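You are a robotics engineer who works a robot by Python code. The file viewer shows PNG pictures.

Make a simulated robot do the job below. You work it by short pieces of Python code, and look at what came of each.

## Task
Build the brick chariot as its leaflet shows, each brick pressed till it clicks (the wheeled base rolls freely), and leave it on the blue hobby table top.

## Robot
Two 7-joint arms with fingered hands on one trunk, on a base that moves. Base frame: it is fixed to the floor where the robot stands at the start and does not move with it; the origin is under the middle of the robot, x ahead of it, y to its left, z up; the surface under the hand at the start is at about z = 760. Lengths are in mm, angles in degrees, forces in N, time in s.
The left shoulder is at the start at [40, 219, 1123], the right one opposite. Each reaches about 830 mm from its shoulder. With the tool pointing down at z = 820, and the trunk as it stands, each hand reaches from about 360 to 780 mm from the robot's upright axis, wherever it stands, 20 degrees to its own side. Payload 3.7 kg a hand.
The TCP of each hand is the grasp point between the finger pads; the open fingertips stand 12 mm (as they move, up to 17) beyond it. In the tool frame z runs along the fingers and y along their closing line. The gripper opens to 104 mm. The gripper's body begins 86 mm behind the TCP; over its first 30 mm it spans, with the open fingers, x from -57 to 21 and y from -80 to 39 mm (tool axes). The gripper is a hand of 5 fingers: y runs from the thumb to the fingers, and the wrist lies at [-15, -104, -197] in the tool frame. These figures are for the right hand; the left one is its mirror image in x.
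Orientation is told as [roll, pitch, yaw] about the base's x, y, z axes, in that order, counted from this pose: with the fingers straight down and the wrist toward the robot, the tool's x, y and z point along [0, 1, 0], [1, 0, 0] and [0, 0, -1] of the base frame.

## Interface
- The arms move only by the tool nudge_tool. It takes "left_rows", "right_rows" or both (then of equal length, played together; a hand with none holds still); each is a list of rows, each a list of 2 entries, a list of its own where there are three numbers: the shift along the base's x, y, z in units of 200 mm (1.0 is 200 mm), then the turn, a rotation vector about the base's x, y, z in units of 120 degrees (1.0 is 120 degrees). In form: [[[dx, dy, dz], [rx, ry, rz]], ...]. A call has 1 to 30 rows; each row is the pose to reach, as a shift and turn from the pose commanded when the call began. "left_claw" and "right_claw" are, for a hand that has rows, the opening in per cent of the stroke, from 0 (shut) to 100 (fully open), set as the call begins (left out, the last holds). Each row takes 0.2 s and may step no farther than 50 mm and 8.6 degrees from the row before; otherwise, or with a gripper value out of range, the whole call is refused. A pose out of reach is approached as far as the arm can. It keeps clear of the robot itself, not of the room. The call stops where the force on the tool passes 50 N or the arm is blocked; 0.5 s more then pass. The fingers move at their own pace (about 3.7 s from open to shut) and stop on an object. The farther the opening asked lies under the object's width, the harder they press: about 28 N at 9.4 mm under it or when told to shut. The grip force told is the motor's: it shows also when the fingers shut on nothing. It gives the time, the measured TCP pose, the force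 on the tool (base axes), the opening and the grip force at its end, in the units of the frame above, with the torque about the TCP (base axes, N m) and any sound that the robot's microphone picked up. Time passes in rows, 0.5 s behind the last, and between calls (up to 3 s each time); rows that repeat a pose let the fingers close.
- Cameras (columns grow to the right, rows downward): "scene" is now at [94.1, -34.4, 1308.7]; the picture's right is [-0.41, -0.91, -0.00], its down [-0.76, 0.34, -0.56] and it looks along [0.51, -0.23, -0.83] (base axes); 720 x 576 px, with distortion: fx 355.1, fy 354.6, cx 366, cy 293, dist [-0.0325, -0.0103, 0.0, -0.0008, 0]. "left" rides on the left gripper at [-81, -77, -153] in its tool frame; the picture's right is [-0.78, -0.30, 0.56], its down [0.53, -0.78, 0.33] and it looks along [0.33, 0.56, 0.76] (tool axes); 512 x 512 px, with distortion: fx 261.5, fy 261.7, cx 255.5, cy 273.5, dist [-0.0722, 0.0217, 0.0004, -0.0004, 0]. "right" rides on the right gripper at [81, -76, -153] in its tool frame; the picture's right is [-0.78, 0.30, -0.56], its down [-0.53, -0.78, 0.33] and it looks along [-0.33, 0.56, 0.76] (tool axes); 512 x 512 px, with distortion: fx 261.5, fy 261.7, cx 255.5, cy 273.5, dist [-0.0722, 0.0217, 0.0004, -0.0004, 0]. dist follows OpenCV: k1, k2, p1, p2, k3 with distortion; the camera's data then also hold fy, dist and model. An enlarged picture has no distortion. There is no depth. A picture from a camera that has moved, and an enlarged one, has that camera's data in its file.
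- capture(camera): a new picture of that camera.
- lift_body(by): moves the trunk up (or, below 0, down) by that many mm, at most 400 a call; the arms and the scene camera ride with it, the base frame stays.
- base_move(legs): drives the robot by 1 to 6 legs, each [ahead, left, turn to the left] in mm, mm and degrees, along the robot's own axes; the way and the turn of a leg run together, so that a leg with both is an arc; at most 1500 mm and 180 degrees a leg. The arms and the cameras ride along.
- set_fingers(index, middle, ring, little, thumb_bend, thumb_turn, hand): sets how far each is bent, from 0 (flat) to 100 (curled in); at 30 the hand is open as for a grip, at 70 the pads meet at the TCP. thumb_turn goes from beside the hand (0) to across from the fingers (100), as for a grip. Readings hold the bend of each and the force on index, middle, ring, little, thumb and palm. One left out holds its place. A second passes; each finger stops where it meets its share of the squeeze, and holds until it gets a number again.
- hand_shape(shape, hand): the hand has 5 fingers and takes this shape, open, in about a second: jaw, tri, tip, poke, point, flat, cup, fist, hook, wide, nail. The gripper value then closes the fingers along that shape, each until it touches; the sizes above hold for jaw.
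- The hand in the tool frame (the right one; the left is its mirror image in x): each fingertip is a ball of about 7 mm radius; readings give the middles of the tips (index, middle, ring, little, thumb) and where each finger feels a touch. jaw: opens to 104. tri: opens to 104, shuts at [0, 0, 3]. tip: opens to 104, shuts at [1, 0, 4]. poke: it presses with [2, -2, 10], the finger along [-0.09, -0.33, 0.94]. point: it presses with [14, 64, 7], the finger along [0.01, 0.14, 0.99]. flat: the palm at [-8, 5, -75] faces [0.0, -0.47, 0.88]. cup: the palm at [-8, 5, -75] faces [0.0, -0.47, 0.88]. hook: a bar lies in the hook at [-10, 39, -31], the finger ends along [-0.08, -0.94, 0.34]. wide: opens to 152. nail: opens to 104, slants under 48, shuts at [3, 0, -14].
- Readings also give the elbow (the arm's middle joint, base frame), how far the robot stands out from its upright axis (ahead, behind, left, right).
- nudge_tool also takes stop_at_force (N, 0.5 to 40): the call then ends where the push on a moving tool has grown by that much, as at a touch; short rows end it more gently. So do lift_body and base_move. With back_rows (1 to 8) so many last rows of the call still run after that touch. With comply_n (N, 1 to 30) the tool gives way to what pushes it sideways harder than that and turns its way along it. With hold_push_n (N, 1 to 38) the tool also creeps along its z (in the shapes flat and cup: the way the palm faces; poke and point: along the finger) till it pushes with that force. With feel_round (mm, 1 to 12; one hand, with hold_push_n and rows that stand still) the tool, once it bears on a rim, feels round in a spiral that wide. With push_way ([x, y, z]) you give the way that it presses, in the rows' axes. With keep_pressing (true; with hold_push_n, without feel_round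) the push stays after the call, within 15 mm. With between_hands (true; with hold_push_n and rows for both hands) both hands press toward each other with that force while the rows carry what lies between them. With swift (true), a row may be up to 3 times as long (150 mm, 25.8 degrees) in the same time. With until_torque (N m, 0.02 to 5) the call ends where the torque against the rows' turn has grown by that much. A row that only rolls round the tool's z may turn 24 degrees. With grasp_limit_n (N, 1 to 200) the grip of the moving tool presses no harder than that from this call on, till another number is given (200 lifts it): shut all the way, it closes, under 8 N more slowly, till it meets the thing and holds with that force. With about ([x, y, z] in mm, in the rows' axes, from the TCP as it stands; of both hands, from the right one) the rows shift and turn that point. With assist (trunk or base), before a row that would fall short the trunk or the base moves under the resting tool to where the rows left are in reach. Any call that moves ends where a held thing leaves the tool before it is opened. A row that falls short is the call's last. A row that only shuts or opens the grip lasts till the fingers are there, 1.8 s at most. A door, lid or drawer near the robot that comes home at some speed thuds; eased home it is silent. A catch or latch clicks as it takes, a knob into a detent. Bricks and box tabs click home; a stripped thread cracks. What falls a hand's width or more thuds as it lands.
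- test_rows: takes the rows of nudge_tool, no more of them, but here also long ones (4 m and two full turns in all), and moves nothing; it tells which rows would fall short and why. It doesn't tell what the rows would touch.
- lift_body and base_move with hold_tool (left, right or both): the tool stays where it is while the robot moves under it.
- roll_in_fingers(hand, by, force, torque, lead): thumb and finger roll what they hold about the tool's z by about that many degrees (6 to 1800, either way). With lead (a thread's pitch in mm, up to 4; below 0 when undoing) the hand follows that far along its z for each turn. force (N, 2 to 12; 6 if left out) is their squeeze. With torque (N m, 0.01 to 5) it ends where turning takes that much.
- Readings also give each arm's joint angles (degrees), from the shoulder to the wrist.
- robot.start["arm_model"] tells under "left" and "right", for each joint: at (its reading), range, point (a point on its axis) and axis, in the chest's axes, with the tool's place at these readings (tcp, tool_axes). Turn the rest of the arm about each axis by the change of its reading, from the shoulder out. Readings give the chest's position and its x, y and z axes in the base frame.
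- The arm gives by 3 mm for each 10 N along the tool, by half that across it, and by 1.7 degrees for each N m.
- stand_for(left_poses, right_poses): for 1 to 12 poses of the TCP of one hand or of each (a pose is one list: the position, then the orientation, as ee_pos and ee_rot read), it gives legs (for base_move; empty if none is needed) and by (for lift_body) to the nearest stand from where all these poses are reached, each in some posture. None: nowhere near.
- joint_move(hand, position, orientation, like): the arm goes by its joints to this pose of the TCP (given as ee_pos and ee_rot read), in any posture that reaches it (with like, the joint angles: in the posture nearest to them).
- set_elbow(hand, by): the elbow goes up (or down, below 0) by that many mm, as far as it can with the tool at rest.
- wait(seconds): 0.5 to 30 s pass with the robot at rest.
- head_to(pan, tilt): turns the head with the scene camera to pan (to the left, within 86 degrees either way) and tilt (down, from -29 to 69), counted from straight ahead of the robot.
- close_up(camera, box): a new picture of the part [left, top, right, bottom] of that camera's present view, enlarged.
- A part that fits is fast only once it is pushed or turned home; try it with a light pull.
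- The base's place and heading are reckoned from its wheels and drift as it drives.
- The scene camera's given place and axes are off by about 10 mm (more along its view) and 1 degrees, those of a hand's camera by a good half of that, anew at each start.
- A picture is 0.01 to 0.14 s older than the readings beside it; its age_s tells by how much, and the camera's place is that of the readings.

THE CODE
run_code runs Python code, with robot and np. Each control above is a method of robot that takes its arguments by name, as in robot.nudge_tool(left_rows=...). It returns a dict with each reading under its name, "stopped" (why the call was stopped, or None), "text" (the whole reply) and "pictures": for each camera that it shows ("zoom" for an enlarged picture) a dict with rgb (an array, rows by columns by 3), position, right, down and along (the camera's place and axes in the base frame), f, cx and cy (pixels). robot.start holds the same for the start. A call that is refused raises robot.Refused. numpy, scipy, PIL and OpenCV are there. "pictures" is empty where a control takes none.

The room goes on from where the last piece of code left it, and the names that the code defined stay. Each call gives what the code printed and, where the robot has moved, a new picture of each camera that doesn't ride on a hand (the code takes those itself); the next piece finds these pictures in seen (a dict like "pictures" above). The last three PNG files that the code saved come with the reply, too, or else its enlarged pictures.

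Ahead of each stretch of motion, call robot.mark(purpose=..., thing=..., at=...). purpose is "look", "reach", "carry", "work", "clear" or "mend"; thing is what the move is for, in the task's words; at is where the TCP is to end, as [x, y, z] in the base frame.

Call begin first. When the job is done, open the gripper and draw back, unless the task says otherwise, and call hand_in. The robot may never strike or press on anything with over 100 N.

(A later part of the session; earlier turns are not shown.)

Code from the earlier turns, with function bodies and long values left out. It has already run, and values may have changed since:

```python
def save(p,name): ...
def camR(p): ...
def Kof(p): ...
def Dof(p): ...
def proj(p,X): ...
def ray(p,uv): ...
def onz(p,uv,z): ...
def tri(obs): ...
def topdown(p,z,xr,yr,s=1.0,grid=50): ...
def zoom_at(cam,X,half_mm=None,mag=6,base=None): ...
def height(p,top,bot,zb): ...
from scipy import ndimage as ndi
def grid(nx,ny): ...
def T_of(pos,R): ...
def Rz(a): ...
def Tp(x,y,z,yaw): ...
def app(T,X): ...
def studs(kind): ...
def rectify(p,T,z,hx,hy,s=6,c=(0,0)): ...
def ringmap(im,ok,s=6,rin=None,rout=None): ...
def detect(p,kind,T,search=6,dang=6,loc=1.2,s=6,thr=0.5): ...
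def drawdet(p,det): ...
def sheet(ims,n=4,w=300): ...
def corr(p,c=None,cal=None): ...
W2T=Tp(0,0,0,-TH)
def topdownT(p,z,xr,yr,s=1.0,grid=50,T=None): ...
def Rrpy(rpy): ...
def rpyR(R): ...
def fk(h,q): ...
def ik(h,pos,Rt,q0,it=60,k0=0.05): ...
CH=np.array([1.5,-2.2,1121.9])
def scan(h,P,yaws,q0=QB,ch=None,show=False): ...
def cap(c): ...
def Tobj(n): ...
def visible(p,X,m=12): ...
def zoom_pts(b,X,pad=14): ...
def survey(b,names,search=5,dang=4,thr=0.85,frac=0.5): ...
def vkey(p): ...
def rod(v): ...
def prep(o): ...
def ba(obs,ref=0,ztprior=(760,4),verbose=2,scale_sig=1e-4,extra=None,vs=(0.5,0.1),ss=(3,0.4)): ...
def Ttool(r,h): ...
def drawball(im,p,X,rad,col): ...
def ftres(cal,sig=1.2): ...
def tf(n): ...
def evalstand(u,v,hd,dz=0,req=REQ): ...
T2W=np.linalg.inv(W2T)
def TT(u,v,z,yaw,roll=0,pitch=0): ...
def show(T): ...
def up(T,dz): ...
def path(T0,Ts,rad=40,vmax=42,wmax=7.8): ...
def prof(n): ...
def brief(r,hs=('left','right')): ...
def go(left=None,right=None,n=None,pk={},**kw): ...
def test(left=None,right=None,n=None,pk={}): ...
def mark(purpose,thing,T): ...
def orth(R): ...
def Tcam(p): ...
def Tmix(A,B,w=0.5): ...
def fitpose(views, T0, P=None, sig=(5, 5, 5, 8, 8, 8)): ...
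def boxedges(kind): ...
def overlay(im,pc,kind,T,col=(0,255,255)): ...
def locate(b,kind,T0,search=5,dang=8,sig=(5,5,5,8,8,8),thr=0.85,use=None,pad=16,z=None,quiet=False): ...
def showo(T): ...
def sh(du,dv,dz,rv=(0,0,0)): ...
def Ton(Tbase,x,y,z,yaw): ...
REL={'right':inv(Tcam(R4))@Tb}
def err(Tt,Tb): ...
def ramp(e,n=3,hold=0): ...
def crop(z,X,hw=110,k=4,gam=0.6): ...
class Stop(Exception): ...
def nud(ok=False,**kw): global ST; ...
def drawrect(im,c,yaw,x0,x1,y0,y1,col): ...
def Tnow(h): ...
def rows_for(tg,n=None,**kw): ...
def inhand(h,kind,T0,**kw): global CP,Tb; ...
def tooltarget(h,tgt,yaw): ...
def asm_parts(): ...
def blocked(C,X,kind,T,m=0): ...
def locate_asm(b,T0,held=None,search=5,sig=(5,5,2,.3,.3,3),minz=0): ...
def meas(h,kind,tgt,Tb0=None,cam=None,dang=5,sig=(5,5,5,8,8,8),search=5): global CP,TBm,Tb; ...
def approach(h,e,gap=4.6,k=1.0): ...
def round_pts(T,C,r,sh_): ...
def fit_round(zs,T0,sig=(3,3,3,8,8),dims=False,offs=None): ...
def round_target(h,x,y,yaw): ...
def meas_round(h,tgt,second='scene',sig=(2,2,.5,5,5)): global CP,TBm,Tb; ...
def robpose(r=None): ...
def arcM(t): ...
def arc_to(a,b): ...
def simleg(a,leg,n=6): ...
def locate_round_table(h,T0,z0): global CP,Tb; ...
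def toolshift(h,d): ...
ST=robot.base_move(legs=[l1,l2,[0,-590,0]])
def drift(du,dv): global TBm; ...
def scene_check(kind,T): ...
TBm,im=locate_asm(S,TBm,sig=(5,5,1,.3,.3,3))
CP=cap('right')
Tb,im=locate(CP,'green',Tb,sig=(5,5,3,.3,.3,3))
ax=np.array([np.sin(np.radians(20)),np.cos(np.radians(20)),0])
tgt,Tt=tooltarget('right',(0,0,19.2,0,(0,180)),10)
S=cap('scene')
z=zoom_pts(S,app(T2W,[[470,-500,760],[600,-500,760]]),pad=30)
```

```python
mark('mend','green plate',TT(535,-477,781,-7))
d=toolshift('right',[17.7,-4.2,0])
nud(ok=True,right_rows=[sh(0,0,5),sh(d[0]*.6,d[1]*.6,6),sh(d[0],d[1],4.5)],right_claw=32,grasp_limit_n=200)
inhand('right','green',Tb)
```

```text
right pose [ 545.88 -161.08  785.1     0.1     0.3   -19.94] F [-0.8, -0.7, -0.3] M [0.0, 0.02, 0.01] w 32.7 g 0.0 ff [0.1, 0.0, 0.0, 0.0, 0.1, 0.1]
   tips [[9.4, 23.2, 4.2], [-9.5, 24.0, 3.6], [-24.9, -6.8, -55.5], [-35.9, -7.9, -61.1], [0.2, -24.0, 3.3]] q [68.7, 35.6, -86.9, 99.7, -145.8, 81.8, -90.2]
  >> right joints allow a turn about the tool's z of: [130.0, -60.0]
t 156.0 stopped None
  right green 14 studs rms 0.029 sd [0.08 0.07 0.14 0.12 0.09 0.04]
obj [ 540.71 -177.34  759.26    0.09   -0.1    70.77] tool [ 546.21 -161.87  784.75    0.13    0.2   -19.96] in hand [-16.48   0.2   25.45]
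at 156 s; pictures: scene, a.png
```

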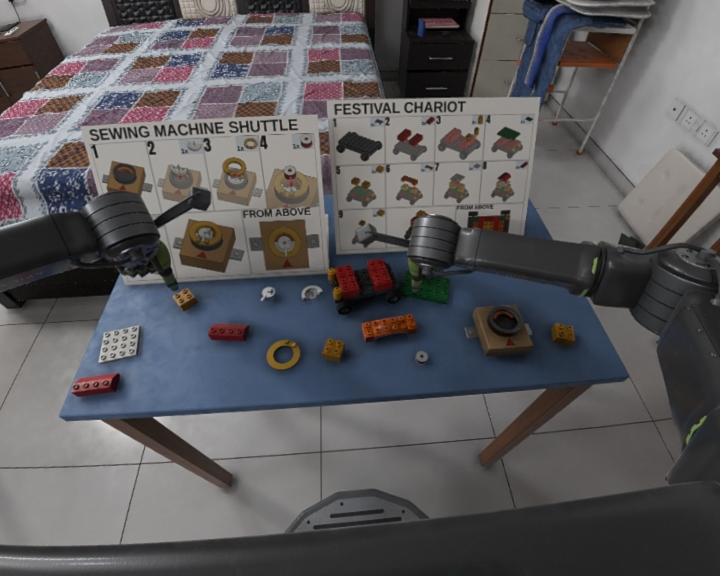

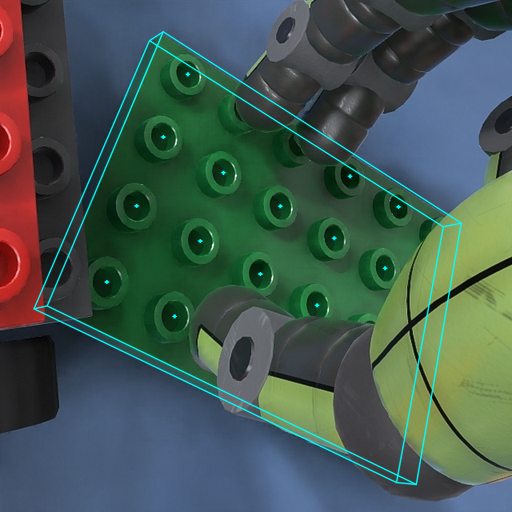

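```python
nud(right_rows=[sh(0,0,-3,(0,-0.7,0))]*4,hold_push_n=3,push_way=[0,0,-1])
inhand('right','green',Tb)
t=show(Tnow('right'))
go(right=[TT(553,-245,t[2],-10,t[3],t[4]),TT(548,-370,t[2],-7,t[3],t[4]),TT(538,-442,t[2],-7,t[3],t[4])],pk=dict(vmax=20),hold_push_n=3,push_way=[0,0,-1])
inhand('right','green',Tnow('right')@REL['right'],search=7);save(CP,'b.png')
```

```text
right pose [ 546.6  -161.76  783.      0.4    -0.6   -19.94] F [-0.3, -0.1, 3.9] M [-0.04, -0.11, -0.01] w 33.6 g 0.0 ff [2.3, 1.3, 0.0, 0.0, 0.3, 0.0]
   tips [[9.4, 23.2, 4.2], [-9.5, 24.0, 3.6], [-24.9, -6.8, -55.5], [-35.9, -7.9, -61.1], [0.1, -25.0, 2.6]] q [68.3, 35.6, -87.3, 99.8, -147.1, 81.4, -89.4]
  >> left_mean force: [-0.1, -0.2, 0.01]
  >> right_mean force: [-0.29, -0.09, 3.46]
  >> right_touch: [[8.6, 25.0, 11.4], [-12.3, 22.3, 12.2], -, -, [3.5, -29.0, 11.8]]
  >> right joints allow a turn about the tool's z of: [130.0, -60.0]
t 157.2 stopped None
  right green 13 studs rms 0.035 sd [0.09 0.08 0.15 0.13 0.1  0.04]
obj [ 541.12 -177.21  758.89    0.03   -0.02   70.79] tool [ 546.63 -161.29  781.12    0.31   -0.56  -19.92] in hand [-16.97   0.02  22.14]
right pose [ 536.92 -441.59  782.      0.5    -0.3    -6.94] F [0.7, 0.5, 3.8] M [0.06, 0.1, -0.01] w 33.9 g 0.2 ff [0.0, 0.4, 0.1, 0.0, 3.1, 0.0]
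   tips [[9.0, 23.6, 3.6], [-7.9, 24.1, 3.3], [-24.9, -6.8, -55.5], [-35.9, -7.9, -61.1], [0.7, -23.6, 3.5]] q [67.9, 71.5, -87.6, 90.3, -122.1, 39.9, -138.2]
  >> right_touch: [-, [-12.5, 21.7, 11.9], -, -, [2.1, -26.4, 12.1]]
  >> right joints allow a turn about the tool's z of: [140.0, -10.0]
t 161.0 stopped None
  right green 10 studs rms 0.024 sd [0.12 0.1  0.2  0.15 0.13 0.05]
obj [ 533.65 -464.71  759.9     0.11    0.15   79.81] tool [ 537.67 -442.55  782.27    0.46   -0.38   -6.68] in hand [-22.66  -1.57  22.18]
at 161 s; pictures: scene, a.png, b.png
```

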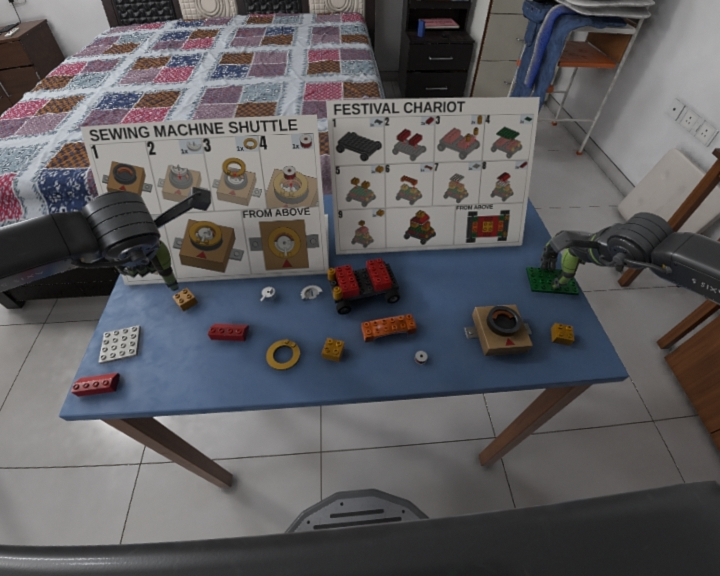

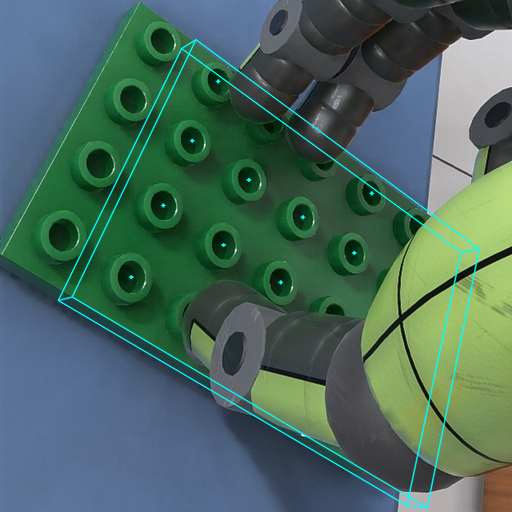

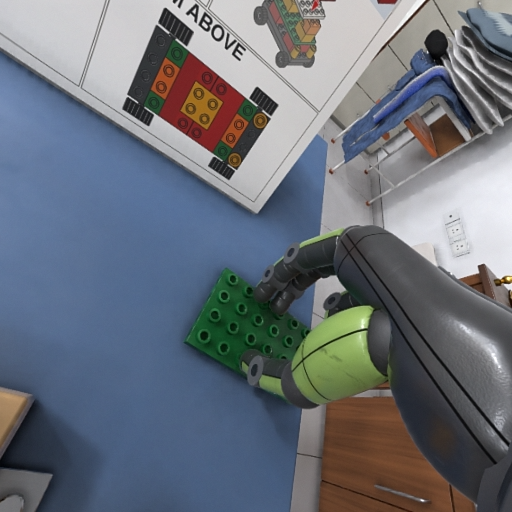

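```python
inhand('right','green',Tb@Tp(16,0,0,0))
def edge_v(b,us,v0,zt,sgn):
    z=zoom_pts(b,app(T2W,[[u,v0,zt] for u in us]),pad=15);pc=corr(z);out=[]
    for u in us:
        vs=np.arange(v0-12,v0+12,0.1);uv=proj(pc,app(T2W,np.c_[0*vs+u,vs,0*vs+zt]))
        f=np.stack([ndi.map_coordinates(z['rgb'][...,c].astype(float),[uv[:,1],uv[:,0]],order=1) for c in range(3)],1)
        g=ndi.gaussian_filter1d(np.log(f[:,0]+10)-np.log(f[:,2]+10),3,order=1)*sgn;out.append(vs[g.argmax()])
    return np.array(out),z
v,z=edge_v(CP,[440,460,480,600,620],-503,Tb[2,3],-1);print(v,app(W2T,corr(CP)['position']))
S=cap('scene');T,im=locate(S,'green',Tb,sig=(5,5,1,.3,.3,3));print(showo(T));v,z=edge_v(S,[420,440,460],-503,T[2,3],-1);print(v)
z=zoom_pts(S,app(T2W,[[322,-500,760]]),pad=15);save(crop(z,app(T2W,[322,-495,755]),100,3),'b.png')
```

```text
right green 14 studs rms 0.025 sd [0.06 0.07 0.13 0.12 0.09 0.04]
obj [ 536.58 -449.12  759.7     0.11    0.03   79.82] tool [ 537.67 -442.55  782.27    0.46   -0.38   -6.68] in hand [-6.83 -0.47 22.52]
[-503.2 -503.3 -503.4 -503.9 -506.3] [[ 474.58 -348.52  927.12]]
  scene green 15 studs rms 0.069 sd [0.19 0.27 0.29 0.08 0.06 0.05]
[ 535.92 -446.68  761.19    0.04    0.05   79.86]
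[-501.2 -501.4 -501.5]
at 161 s; pictures: a.png, b.png
```

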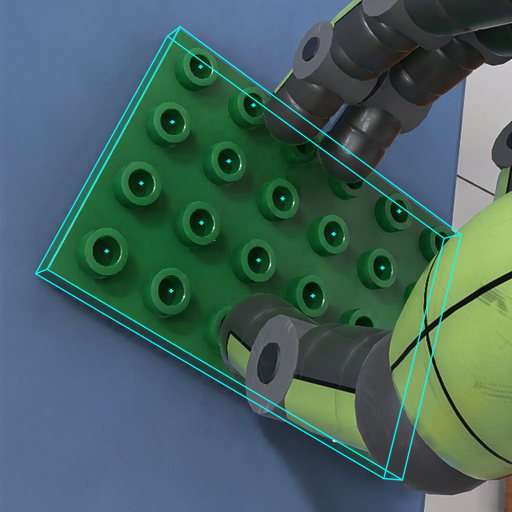

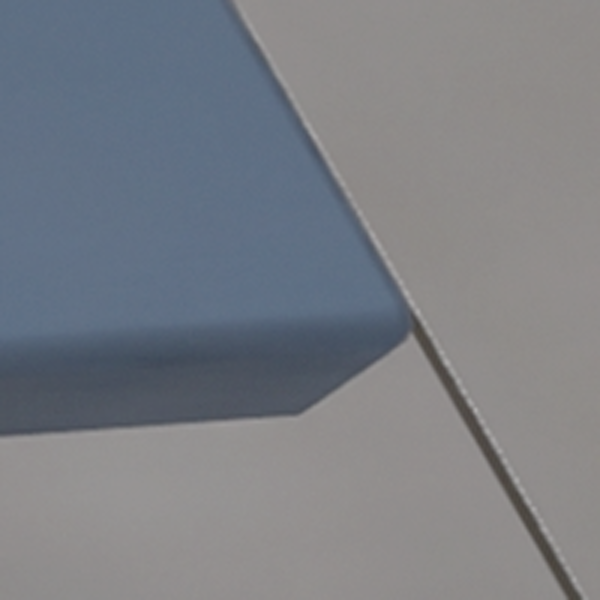

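```python
nud(right_rows=[sh(-0.05*k,-k,0,(-0.7*min(1,k/10),0,0)) for k in(4,12,22,31,38,42.5,44.5)],hold_push_n=3,push_way=[0,0,-1])
inhand('right','green',Tnow('right')@REL['right'],search=6)
v,z=edge_v(CP,[440,460,480,600],-503,Tb[2,3],-1);print(v-showo(Tb)[1])
```

```text
right pose [ 534.21 -486.68  782.2    -0.2    -0.5    -6.94] F [0.5, 1.0, 3.5] M [0.07, 0.09, -0.02] w 34.9 g 0.1 ff [0.0, 0.0, 0.1, 0.1, 3.5, 0.0]
   tips [[9.0, 23.6, 3.6], [-9.2, 23.6, 3.0], [-24.9, -6.8, -55.5], [-35.9, -7.9, -61.1], [1.0, -24.7, 3.2]] q [67.8, 73.3, -87.4, 84.7, -114.6, 36.6, -148.5]
  >> right_touch: [-, -, -, -, [3.0, -28.4, 12.2]]
  >> right joints allow a turn about the tool's z of: [140.0, -10.0]
t 162.6 stopped None
  right green 12 studs rms 0.046 sd [0.08 0.09 0.17 0.14 0.12 0.05]
obj [ 528.67 -495.25  760.25    0.02    0.02   79.53] tool [ 533.98 -485.99  782.78   -0.23   -0.42   -6.82] in hand [-9.74 -4.33 22.54]
[-7.95 -8.05 -8.15  2.25]
at 163 s; pictures: scene, a.png
```

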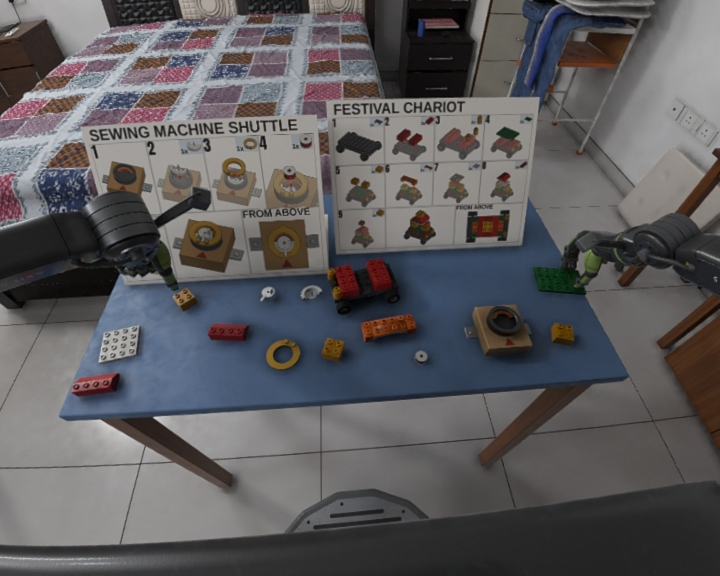

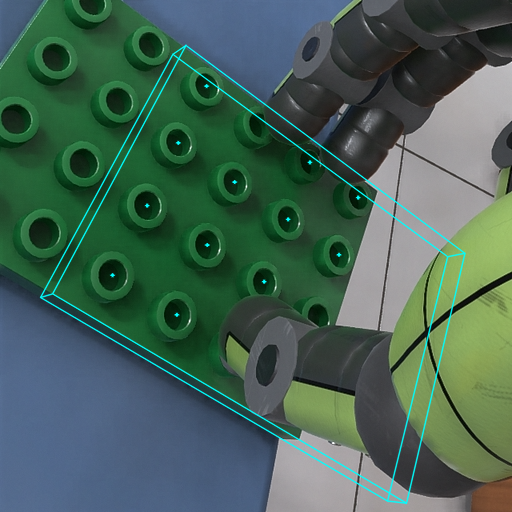

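```python
inhand('right','green',Tb@Tp(32,0,0,0))
b=showo(Tb);t=show(Tcam(CP));P=app(W2T@Tb,[8,-23.6,0])[0];d=P-t[:3];dy=b[5]-90-t[5];print(d,dy)
rv=np.array([0.4,0.4,dy])
nud(right_rows=[sh(0,0,6),sh(d[0]*.4,d[1]*.4,8,rv*.4),sh(d[0]*.85,d[1]*.85,8,rv*.85),sh(d[0],d[1],6,rv)])
inhand('right','green',Tb)
```

```text
right green 19 studs rms 0.028 sd [0.03 0.04 0.09 0.1  0.07 0.03]
obj [ 534.5  -463.83  760.26    0.03   -0.02   79.54] tool [ 533.98 -485.99  782.78   -0.23   -0.42   -6.82] in hand [22.15 -2.28 22.42]
[ 25.18  25.74 -22.51] -3.6399999999999935
right pose [ 561.61 -460.35  787.5    -0.1     0.2   -10.44] F [-0.4, 0.3, -0.1] M [0.0, -0.01, 0.01] w 32.4 g 0.2 ff [0.0, 0.0, 0.0, 0.1, 0.0, 0.1]
   tips [[9.0, 23.6, 3.6], [-9.2, 23.6, 3.0], [-24.9, -6.8, -55.5], [-35.9, -7.9, -61.1], [0.4, -25.6, 2.7]] q [69.1, 67.8, -86.2, 83.3, -120.2, 42.3, -139.8]
  >> right joints allow a turn about the tool's z of: [120.0, -10.0]
t 164.2 stopped None
  right green 16 studs rms 0.012 sd [0.05 0.03 0.08 0.08 0.08 0.03]
obj [ 535.93 -464.36  759.4     0.06    0.04   79.55] tool [ 562.21 -461.32  786.99   -0.18    0.05  -10.45] in hand [ -7.68 -25.26  27.64]
at 164 s; pictures: scene, a.png
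```

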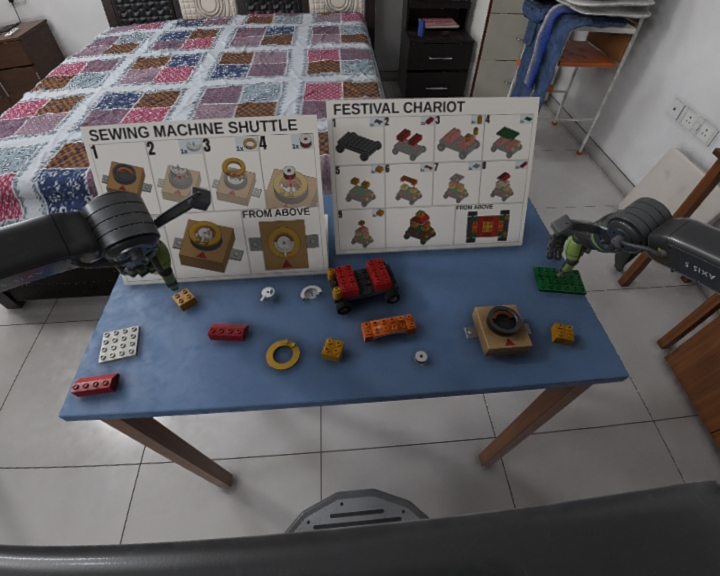

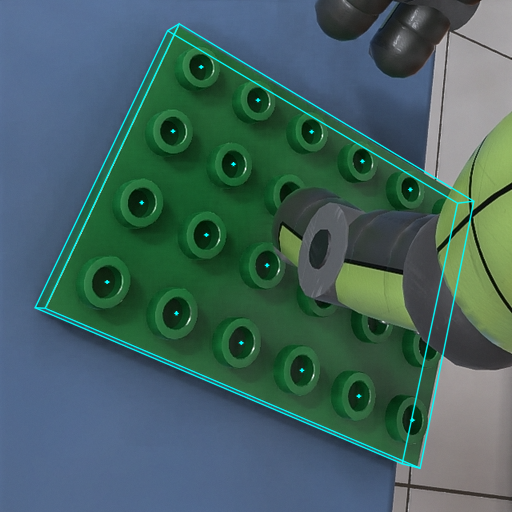

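```python
d=toolshift('right',[0.3,-48.0,0])
nud(right_rows=[sh(*(d*k+[0,0,dz])) for k,dz in((.25,0),(.65,0),(.92,-.5),(1,-2))])
inhand('right','green',Tb)
q=REL['right'][:3,3];d=toolshift('right',[q[0]+8,q[1]-23.6,0]);print(d)
assert np.abs(d).max()<4
nud(right_rows=[sh(d[0],d[1],-2)]*5,hold_push_n=2.5,push_way=[0,0,-1])
inhand('right','green',Tb)
v,z=edge_v(CP,[440,460,480],-503,Tb[2,3],-1);print(v-showo(Tb)[1])
```

```text
right pose [ 510.58 -450.91  785.7    -0.1     0.2   -10.64] F [0.1, 0.0, 0.3] M [-0.02, 0.0, -0.01] w 32.5 g 0.0 ff [0.0, 0.0, 0.0, 0.1, 0.1, 0.0]
   tips [[9.0, 23.6, 3.6], [-9.2, 23.6, 3.0], [-24.9, -6.8, -55.5], [-35.9, -7.9, -61.1], [0.4, -25.6, 2.7]] q [66.1, 75.5, -86.3, 95.9, -126.8, 42.6, -131.3]
  >> right joints allow a turn about the tool's z of: [160.0, -20.0]
t 165.5 stopped None
  right green 17 studs rms 0.014 sd [0.05 0.05 0.09 0.07 0.06 0.03]
obj [ 534.73 -463.33  759.58    0.06   -0.02   79.53] tool [ 511.7  -451.72  784.94   -0.16   -0.01  -10.52] in hand [-7.14 24.75 25.38]
[ 1.29  0.64 -0.  ]
right pose [ 514.02 -451.11  778.4    -0.1     0.    -10.34] F [-0.3, -0.5, -0.1] M [-0.03, -0.01, 0.0] w 32.2 g 0.1 ff [0.4, 0.2, 0.0, 0.0, 0.0, 0.0]
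   tips [[9.0, 23.6, 3.6], [-9.2, 23.6, 3.0], [-24.9, -6.8, -55.5], [-35.9, -7.9, -61.1], [0.4, -25.6, 2.7]] q [65.4, 74.8, -86.5, 95.1, -127.6, 41.8, -130.8]
  >> left_mean force: [-0.06, -0.05, 0.08]
  >> right_mean force: [-0.05, -0.09, 0.36]
  >> right_touch: [[13.3, 24.9, 7.9], -, -, -, -]
  >> right joints allow a turn about the tool's z of: [160.0, -20.0]
t 167.0 stopped None
  right green 17 studs rms 0.07 sd [0.05 0.05 0.09 0.07 0.06 0.03]
obj [ 536.66 -463.1   760.2     0.05    0.02   79.7 ] tool [ 514.92 -450.41  778.73   -0.19    0.03  -10.26] in hand [-8.56 23.66 18.54]
[-39.1 -39.2 -44.9]
at 167 s; pictures: scene, a.png
```

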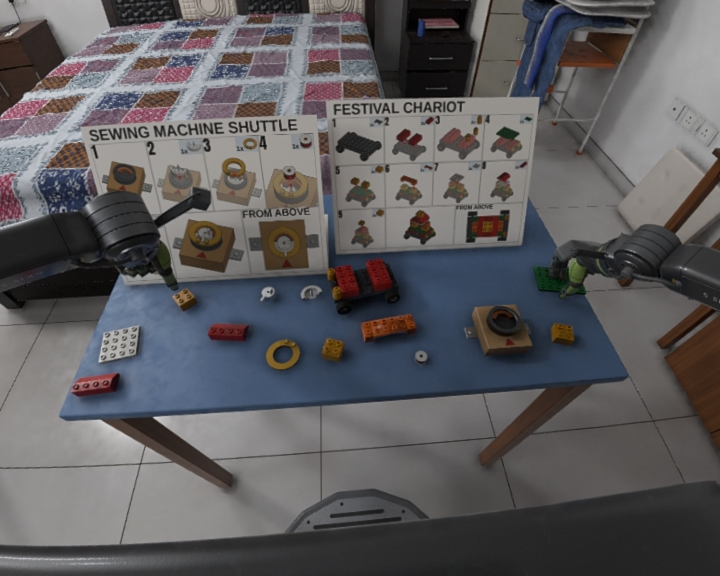

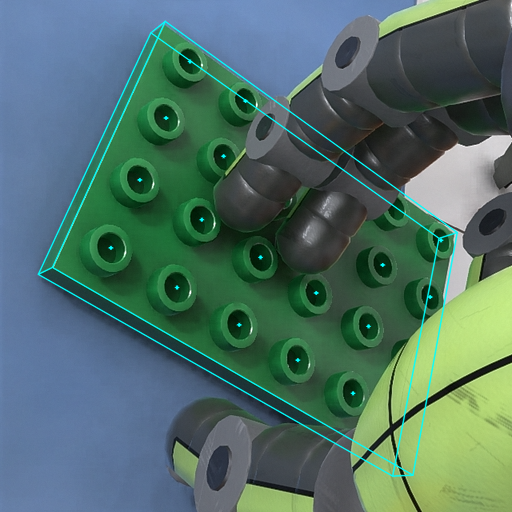

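```python
nud(right_rows=[sh(0,-k,0) for k in(3,9,17,24,28,29.5)],hold_push_n=1.5,push_way=[0,0,-1])
inhand('right','green',Tnow('right')@REL['right'],search=6)
v,z=edge_v(CP,[420,440,460],-503,Tb[2,3],-1);print(v-showo(Tb)[1])
```

```text
right pose [ 513.51 -480.12  778.2    -0.1    -0.1   -10.34] F [-0.4, 0.8, 2.8] M [-0.04, -0.05, 0.03] w 31.3 g 0.1 ff [1.3, 1.2, 0.0, 0.1, 0.1, 0.0]
   tips [[9.3, 22.2, 3.6], [-9.2, 23.6, 3.0], [-24.9, -6.8, -55.5], [-35.9, -7.9, -61.1], [0.4, -25.6, 2.7]] q [65.3, 76.1, -86.4, 90.9, -122.2, 38.5, -137.8]
  >> right_touch: [[11.9, 24.2, 12.6], [-12.9, 30.4, 8.3], -, -, -]
  >> right joints allow a turn about the tool's z of: [150.0, -10.0]
t 168.7 stopped None
  right green 17 studs rms 0.031 sd [0.05 0.05 0.09 0.07 0.06 0.03]
obj [ 535.69 -492.85  758.73    0.01    0.06   81.49] tool [ 512.95 -481.23  777.45   -0.16   -0.09  -10.27] in hand [-7.32 24.41 18.78]
[-11.15 -11.25 -11.35]
at 169 s; pictures: scene, a.png
```

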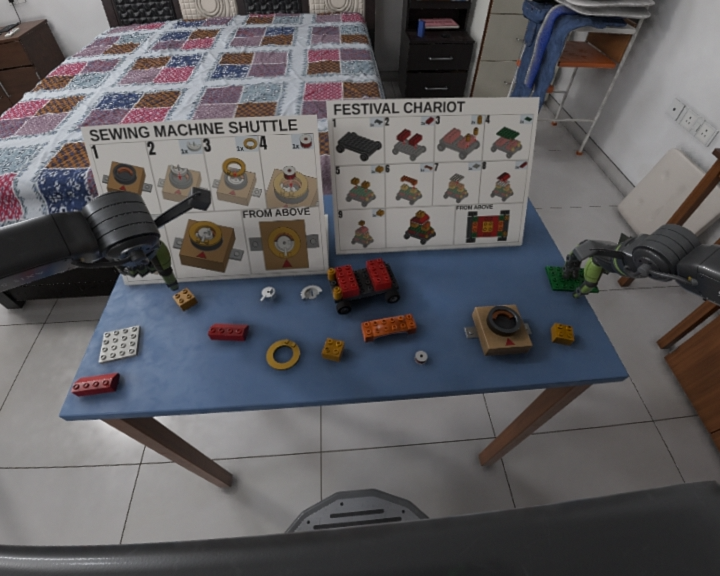

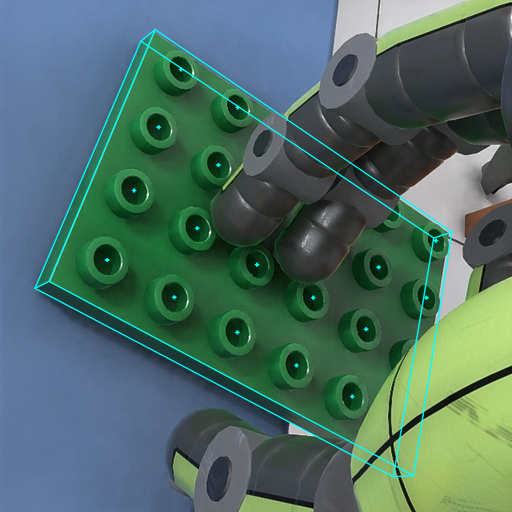

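```python
b=showo(Tb);P=app(W2T@Tb,[-29,0,0])[0];TG=TT(P[0],P[1],766,b[5]-90)
mark('reach','green plate',TG)
nud(right_rows=[sh(0,-2.5,0),sh(0,-2.5,5),sh(0,-2.5,12)])
d=toolshift('right',[-7.3-26.5,24.4,0]);rv=np.array([0,-0.8,1.7])
nud(right_rows=[sh(*(d*k),rv*k) for k in(.12,.35,.65,.88,1)],right_claw=71)
inhand('right','green',Tb@Tp(-2,0,0,0),search=6)
v,z=edge_v(CP,[420,440,460],-503,Tb[2,3],-1);print(v-showo(Tb)[1])
```

```text
right pose [ 513.21 -483.82  791.1    -0.2     0.1   -10.54] F [-0.2, 0.1, 0.5] M [0.02, -0.01, 0.01] w 32.5 g 0.0 ff [0.0, 0.0, 0.0, 0.0, 0.0, 0.0]
   tips [[9.0, 23.9, 4.4], [-9.2, 23.6, 3.0], [-24.9, -6.8, -55.5], [-35.9, -7.9, -61.1], [0.4, -25.6, 2.7]] q [66.4, 77.0, -85.7, 91.5, -120.6, 40.1, -139.4]
  >> right joints allow a turn about the tool's z of: [150.0, -10.0]
t 169.7 stopped None
right pose [ 530.43 -520.85  790.4     0.3    -1.     -9.04] F [0.1, -0.9, 0.1] M [-0.03, -0.01, 0.04] w 71.4 g 0.1 ff [0.1, 0.0, 0.0, 0.1, 0.0, 0.1]
   tips [[9.1, 44.4, 4.0], [-9.4, 44.1, 4.4], [-24.9, -6.8, -55.5], [-35.9, -7.9, -61.1], [-0.3, -44.2, 2.8]] q [66.5, 75.2, -85.1, 81.2, -109.6, 35.4, -154.0]
  >> right joints allow a turn about the tool's z of: [130.0, 0.0]
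t 171.0 stopped None
  right green 24 studs rms 0.012 sd [0.03 0.03 0.07 0.07 0.06 0.03]
obj [ 536.78 -495.06  759.5     0.09    0.03   81.19] tool [ 531.42 -520.17  789.17    0.23   -1.02   -9.  ] in hand [25.53  0.84 29.79]
[-19.94  -8.54  -8.64]
at 171 s; pictures: scene, a.png
```

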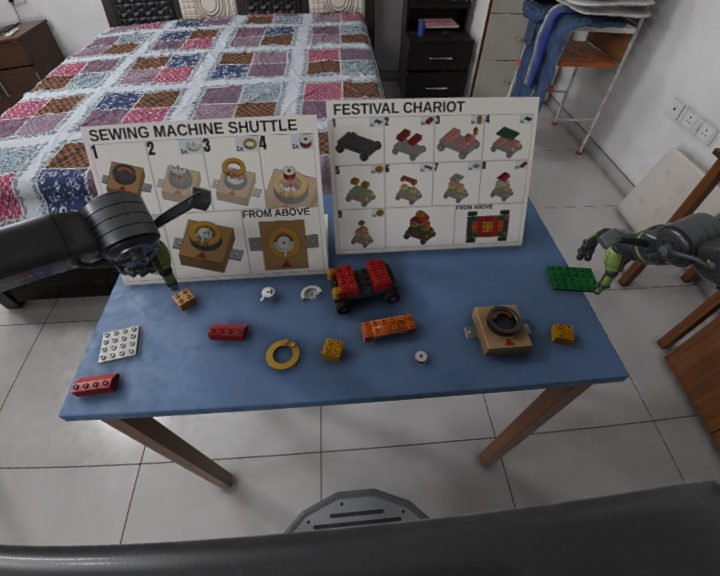

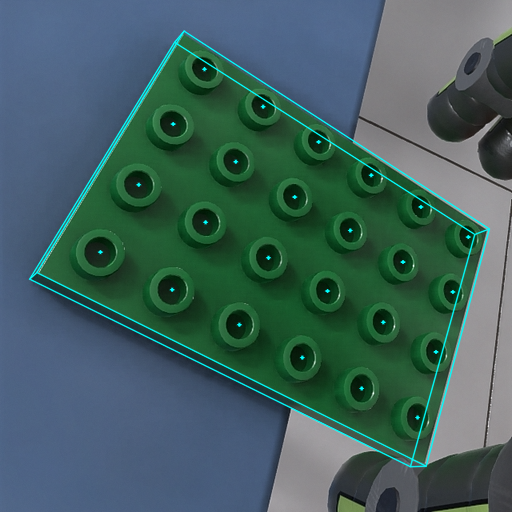

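```python
d=toolshift('right',[-0.8,1.0,0])
nud(right_rows=ramp([d[0],d[1],-24,-0.2,0,0.2],5),stop_at_force=4)
inhand('right','green',Tb)
```

```text
right pose [ 531.61 -521.33  763.7     0.2    -1.     -9.04] F [-0.4, 0.1, 0.2] M [-0.02, -0.01, -0.01] w 71.4 g 0.0 ff [0.1, 0.0, 0.0, 0.0, 0.0, 0.0]
   tips [[9.1, 44.4, 4.0], [-9.4, 44.1, 4.4], [-24.9, -6.8, -55.5], [-35.9, -7.9, -61.1], [-0.3, -44.2, 2.8]] q [63.9, 73.4, -85.9, 78.6, -110.3, 32.0, -153.5]
  >> right joints allow a turn about the tool's z of: [130.0, 0.0]
t 172.6 stopped None
  right green 24 studs rms 0.014 sd [0.03 0.03 0.06 0.06 0.06 0.03]
obj [ 537.05 -496.05  759.51   -0.02    0.06   81.22] tool [ 532.54 -522.46  764.47    0.17   -0.97   -8.97] in hand [26.77  0.26  5.05]
at 173 s; pictures: scene, a.png
```

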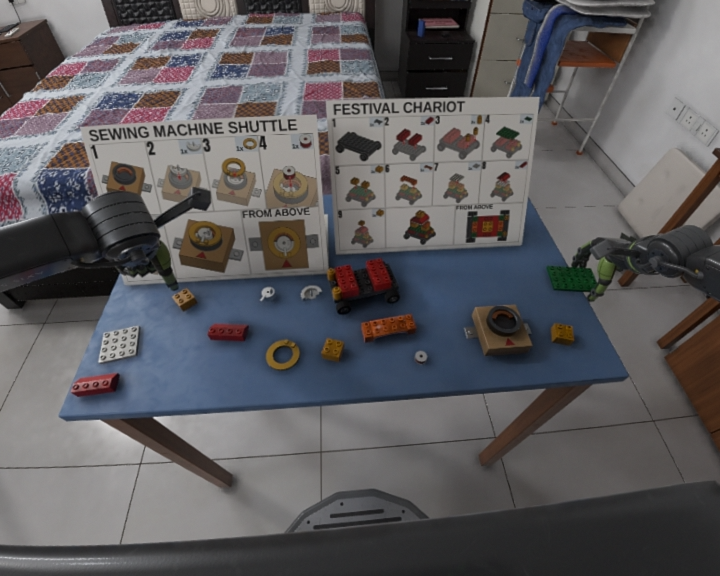

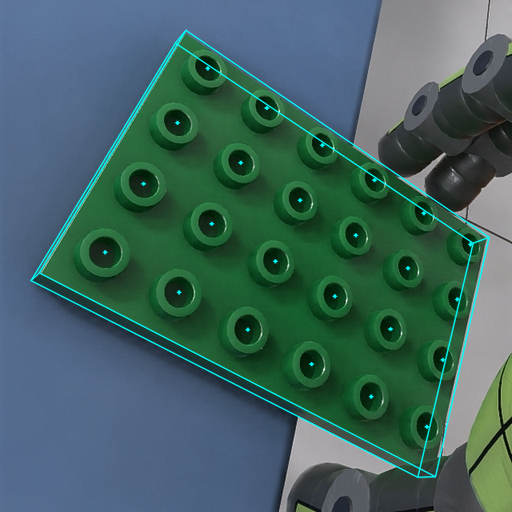

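```python
nud(right_rows=[sh(0.3,0,0.7)]*5,right_claw=0,grasp_limit_n=12)
inhand('right','green',Tb)
```

```text
right pose [ 532.19 -521.42  765.7     0.2    -1.     -9.04] F [0.4, 0.0, -0.5] M [0.03, 0.01, 0.02] w 57.9 g 11.4 ff [5.5, 5.9, 0.0, 0.1, 11.5, 0.0]
   tips [[9.2, 37.1, 4.1], [-9.1, 37.0, 4.0], [-25.0, -7.0, -63.4], [-36.6, -7.2, -68.7], [0.3, -37.5, 3.5]] q [64.0, 73.3, -85.8, 78.4, -110.3, 32.1, -153.6]
  >> left_mean force: [0.03, 0.04, 0.06]
  >> right_mean force: [0.03, 0.09, 0.17]
  >> right_touch: [[8.2, 32.0, 3.8], [-9.1, 32.1, 3.4], -, -, [0.9, -31.5, 2.8]]
  >> right joints allow a turn about the tool's z of: [130.0, 0.0]
t 174.4 stopped None
  right green 24 studs rms 0.066 sd [0.03 0.03 0.06 0.07 0.06 0.03]
obj [ 537.18 -494.19  761.46   -0.3    -0.63   80.95] tool [ 533.37 -521.15  766.57    0.15   -1.09   -8.97] in hand [27.21 -0.53  5.18]
at 174 s; pictures: scene, a.png
```

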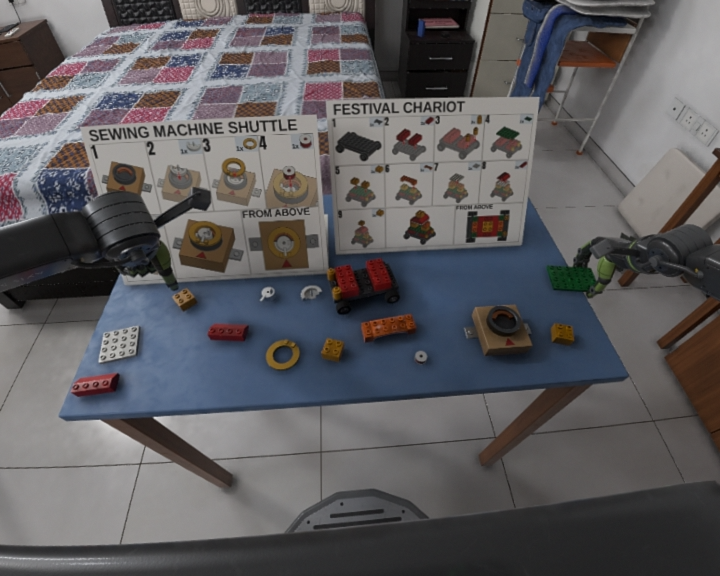

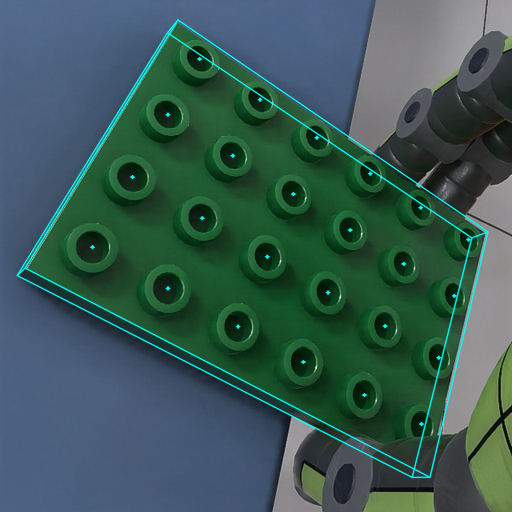

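```python
S=cap('scene');TBm,im=locate_asm(S,TBm,sig=(5,5,1,.3,.3,3));print(showo(TBm))
tgt,Tt=tooltarget('right',(0,0,19.2,0,(0,180)),10);print(tgt,show(Tt))
mark('carry','green plate',Tt)
go(right=[TT(534,-515,795,-9,0.2,-1),TT(545,-220,850,4,0.3,-.6),up(Tt,36),up(Tt,14)],pk=dict(vmax=36,rad=25))
e=meas('right','green',tgt)
```

```text
scene asm 31 of 31 rms 0.037 sd [0.03 0.12 0.15 0.04 0.03 0.03]
[541.83 -50.9  760.94  -0.03   0.02 101.21]
(0, 0, 19.2, 0) [547.67 -77.48 816.93   0.33  -0.4   11.28]
right pose [547.06 -76.35 830.8   -0.    -0.1   11.56] F [-0.6, 0.2, -1.0] M [0.0, 0.0, 0.02] w 58.0 g 12.2 ff [5.7, 5.6, 0.1, 0.1, 11.3, 0.0]
   tips [[9.2, 37.1, 4.1], [-9.1, 37.0, 4.0], [-25.3, -4.0, -66.2], [-37.1, -5.3, -70.4], [0.3, -37.5, 3.5]] q [73.4, 31.8, -85.1, 100.2, -137.2, 69.3, -116.8]
  >> right_touch: [[9.1, 31.8, 4.2], [-9.1, 31.6, 4.0], -, -, [0.3, -32.1, 3.2]]
  >> right joints allow a turn about the tool's z of: [140.0, -40.0]
t 178.6 stopped None
  right green 24 studs rms 0.028 sd [0.03 0.03 0.06 0.07 0.06 0.03]
  right asm 3 of 3 rms 0.013 sd [0.03 0.16 0.35 0.18 0.16 0.08]
ERR [ -0.22  -1.2  -12.15   1.59  -0.07  -1.07] base [540.86 -52.05 761.24  -0.06   0.34 101.29] in hand [[26.93 -0.58  6.03]] tool [547.43 -77.05 830.36   0.07  -0.12  11.75]
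at 179 s; pictures: scene, a.png
```

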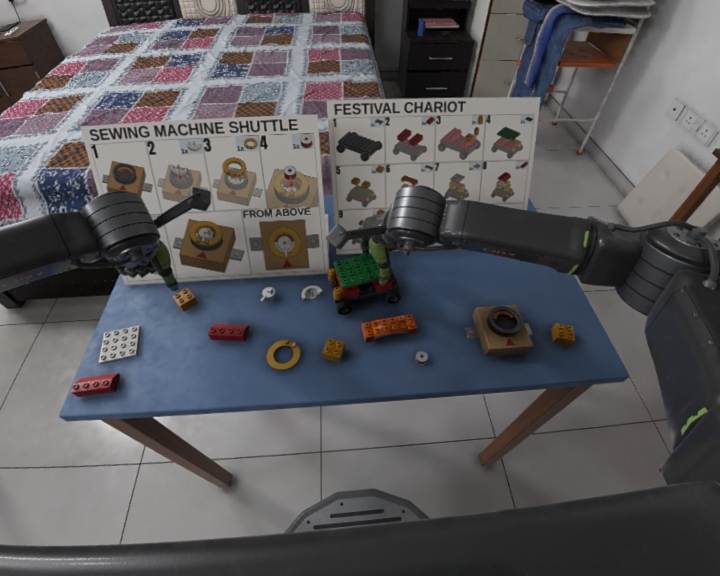

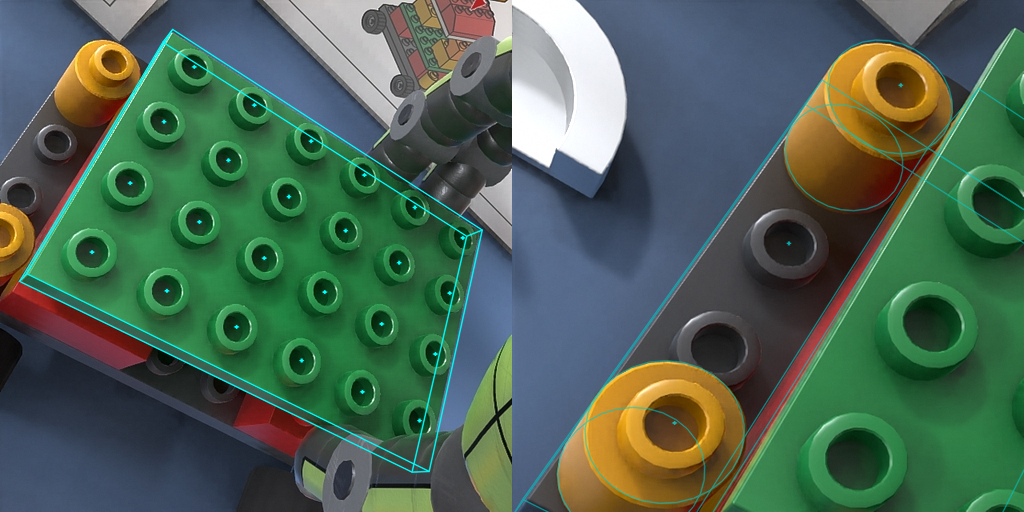

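```python
e2=meas('right','green',tgt,Tb,cam='scene',sig=(5,5,.5,.2,.2,1))
```

```text
scene green 19 studs rms 0.074 sd [0.05 0.22 0.25 0.06 0.06 0.04]
  scene asm 5 of 6 rms 0.059 sd [0.06 0.24 0.29 0.11 0.08 0.07]
ERR [ -0.76  -1.1  -12.01   1.61  -0.21  -1.12] base [541.25 -50.95 761.53  -0.05   0.12 101.17] in hand [[27.75  0.33  5.88]] tool [547.43 -77.05 830.36   0.07  -0.12  11.75]
at 179 s; pictures: b.png
```

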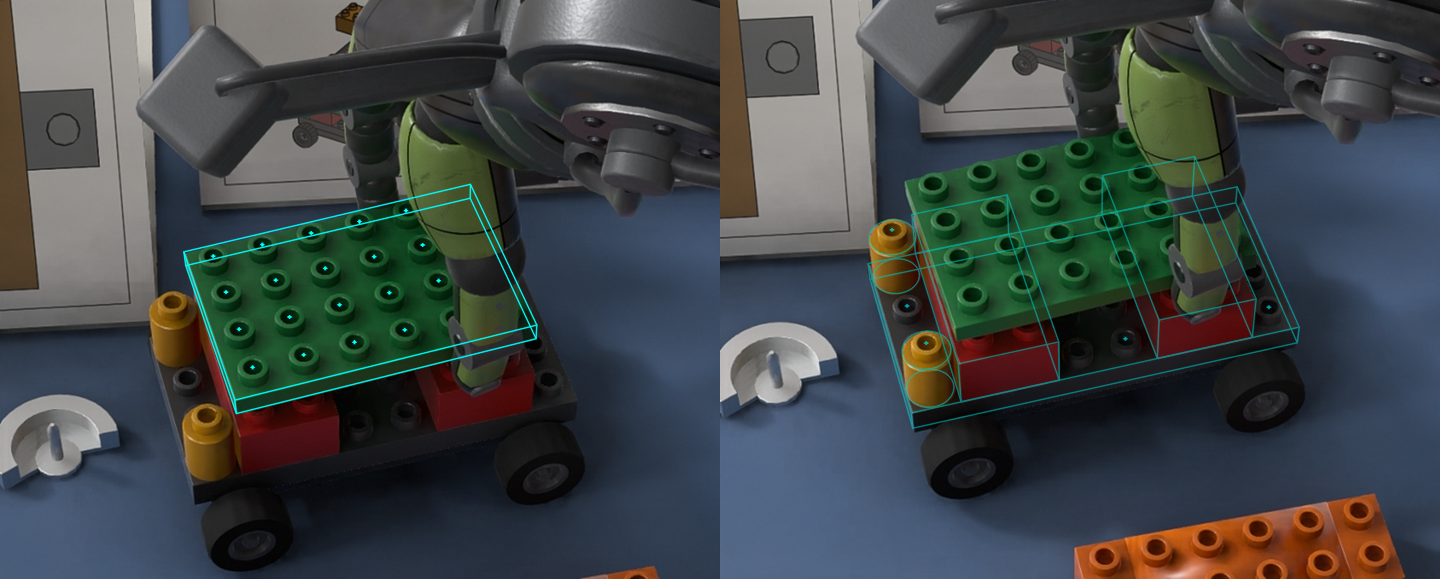

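```python
def tcpmove(e,gap=None):
    d=np.array(e,float)
    if gap is not None: d[2]+=gap
    r=W2T[:3,:3]@(Tcam(CP)[:3,3]-Tb[:3,3]);d[:3]+=(rod(d[3:])-np.eye(3))@r;return d
def approach(h,e,gap=5.3): nud(**{h+'_rows':ramp(tcpmove(e,gap),3)})
em=(e+e2)/2;em[3]+=0.35
approach('right',em,5.6)
e=meas('right','green',tgt);e2=meas('right','green',tgt,Tb,cam='scene',sig=(5,5,.5,.2,.2,1))
```

```text
right pose [547.26 -78.65 824.1    1.7   -0.5   10.56] F [0.0, -0.9, 0.3] M [0.0, 0.02, -0.01] w 58.0 g 11.7 ff [5.7, 5.6, 0.0, 0.0, 11.4, 0.1]
   tips [[9.2, 37.1, 4.1], [-9.1, 37.0, 4.0], [-25.3, -4.0, -66.2], [-37.1, -5.3, -70.4], [0.3, -37.5, 3.5]] q [72.2, 32.8, -84.8, 100.4, -138.0, 67.7, -115.5]
  >> right_touch: [[9.2, 32.1, 4.1], [-9.5, 32.3, 3.6], -, -, [0.4, -31.9, 3.8]]
  >> right joints allow a turn about the tool's z of: [140.0, -40.0]
t 179.5 stopped None
  right green 24 studs rms 0.025 sd [0.03 0.03 0.06 0.07 0.06 0.03]
  right asm 3 of 3 rms 0.003 sd [0.03 0.15 0.34 0.17 0.16 0.08]
ERR [-0.54  1.7  -7.01 -0.1   0.02 -0.04] base [541.42 -51.9  760.61  -0.03   0.41 101.39] in hand [[26.94 -0.56  6.03]] tool [547.91 -80.1  823.79   1.76  -0.46  10.8 ]
  scene green 19 studs rms 0.013 sd [0.06 0.24 0.27 0.06 0.06 0.04]
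  scene asm 5 of 6 rms 0.053 sd [0.06 0.24 0.29 0.11 0.09 0.07]
ERR [-1.11  1.88 -6.86 -0.07 -0.23 -0.03] base [541.14 -50.84 761.67  -0.02   0.14 101.23] in hand [[27.8  -0.34  5.16]] tool [547.91 -80.1  823.79   1.76  -0.46  10.8 ]
at 180 s; pictures: scene, a.png, b.png
```

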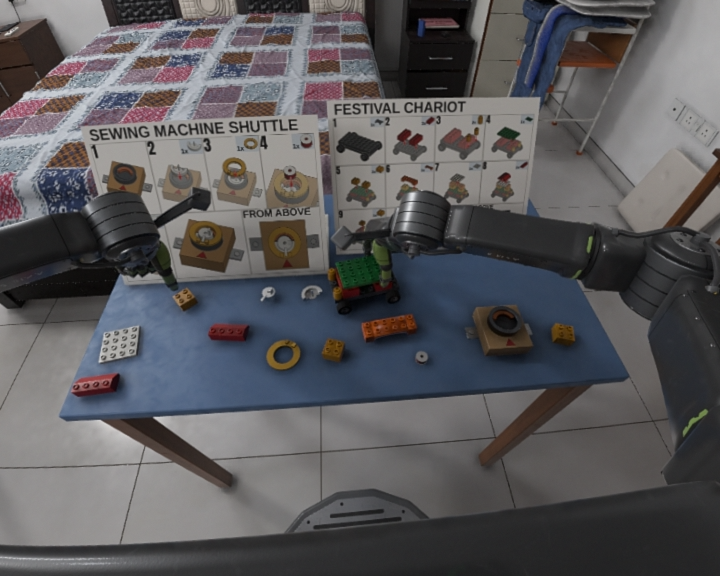

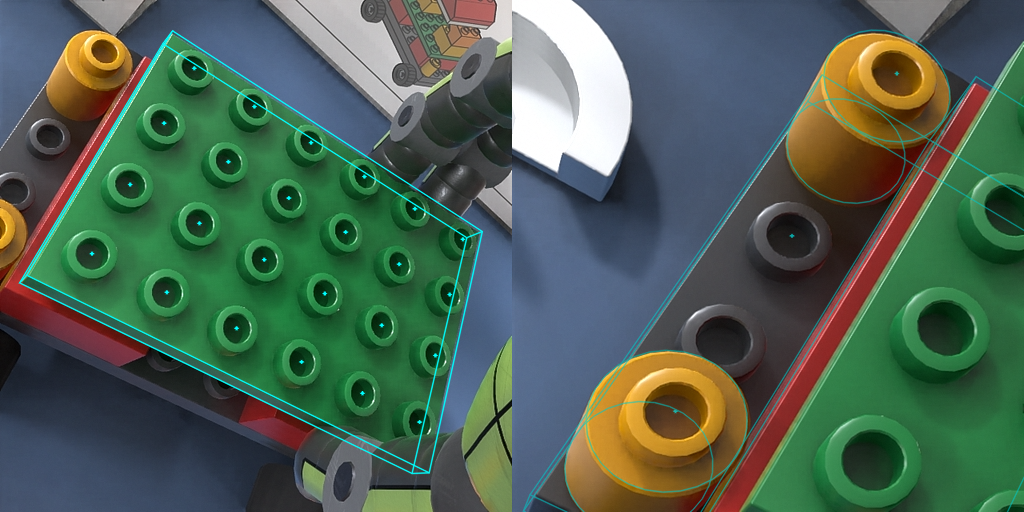

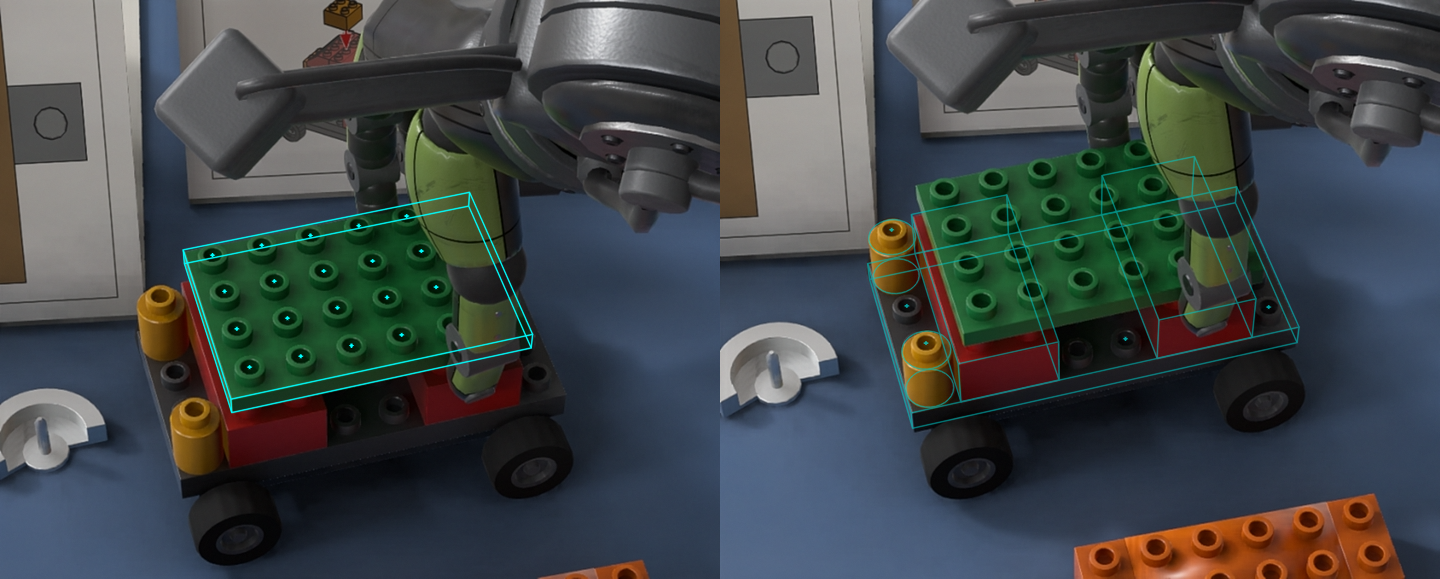

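```python
nud(right_rows=ramp([-0.8,1.6,-1.8],2))
e=meas('right','green',tgt);e2=meas('right','green',tgt,Tb,cam='scene',sig=(5,5,.5,.2,.2,1))
```

```text
right pose [545.23 -76.89 822.1    1.7   -0.4   10.46] F [0.0, -0.3, 0.2] M [-0.01, 0.0, -0.03] w 57.7 g 11.5 ff [6.0, 5.6, 0.1, 0.0, 11.6, 0.0]
   tips [[9.2, 37.1, 4.1], [-9.1, 37.0, 4.0], [-25.3, -4.0, -66.2], [-37.1, -5.3, -70.4], [0.3, -37.5, 3.5]] q [71.9, 32.6, -85.0, 100.4, -138.4, 67.7, -115.2]
  >> right_touch: [[9.2, 32.0, 3.8], [-9.4, 33.1, 4.2], -, -, [0.0, -31.6, 3.4]]
  >> right joints allow a turn about the tool's z of: [140.0, -40.0]
t 180.1 stopped None
  right green 24 studs rms 0.026 sd [0.03 0.03 0.06 0.07 0.06 0.03]
  right asm 3 of 3 rms 0.001 sd [0.03 0.16 0.33 0.17 0.16 0.08]
ERR [ 0.48  0.53 -4.42 -0.07  0.03 -0.03] base [540.78 -51.23 760.51  -0.06   0.43 101.2 ] in hand [[26.94 -0.56  6.03]] tool [546.18 -78.25 821.13   1.71  -0.44  10.6 ]
  scene green 19 studs rms 0.01 sd [0.06 0.23 0.26 0.06 0.06 0.04]
  scene asm 5 of 6 rms 0.066 sd [0.06 0.24 0.3  0.12 0.08 0.07]
ERR [-0.33  0.62 -3.99 -0.02 -0.18 -0.04] base [541.   -50.96 761.78  -0.02   0.16 101.18] in hand [[26.96  0.25  5.21]] tool [546.18 -78.25 821.13   1.71  -0.44  10.6 ]
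at 180 s; pictures: scene, a.png, b.png
```

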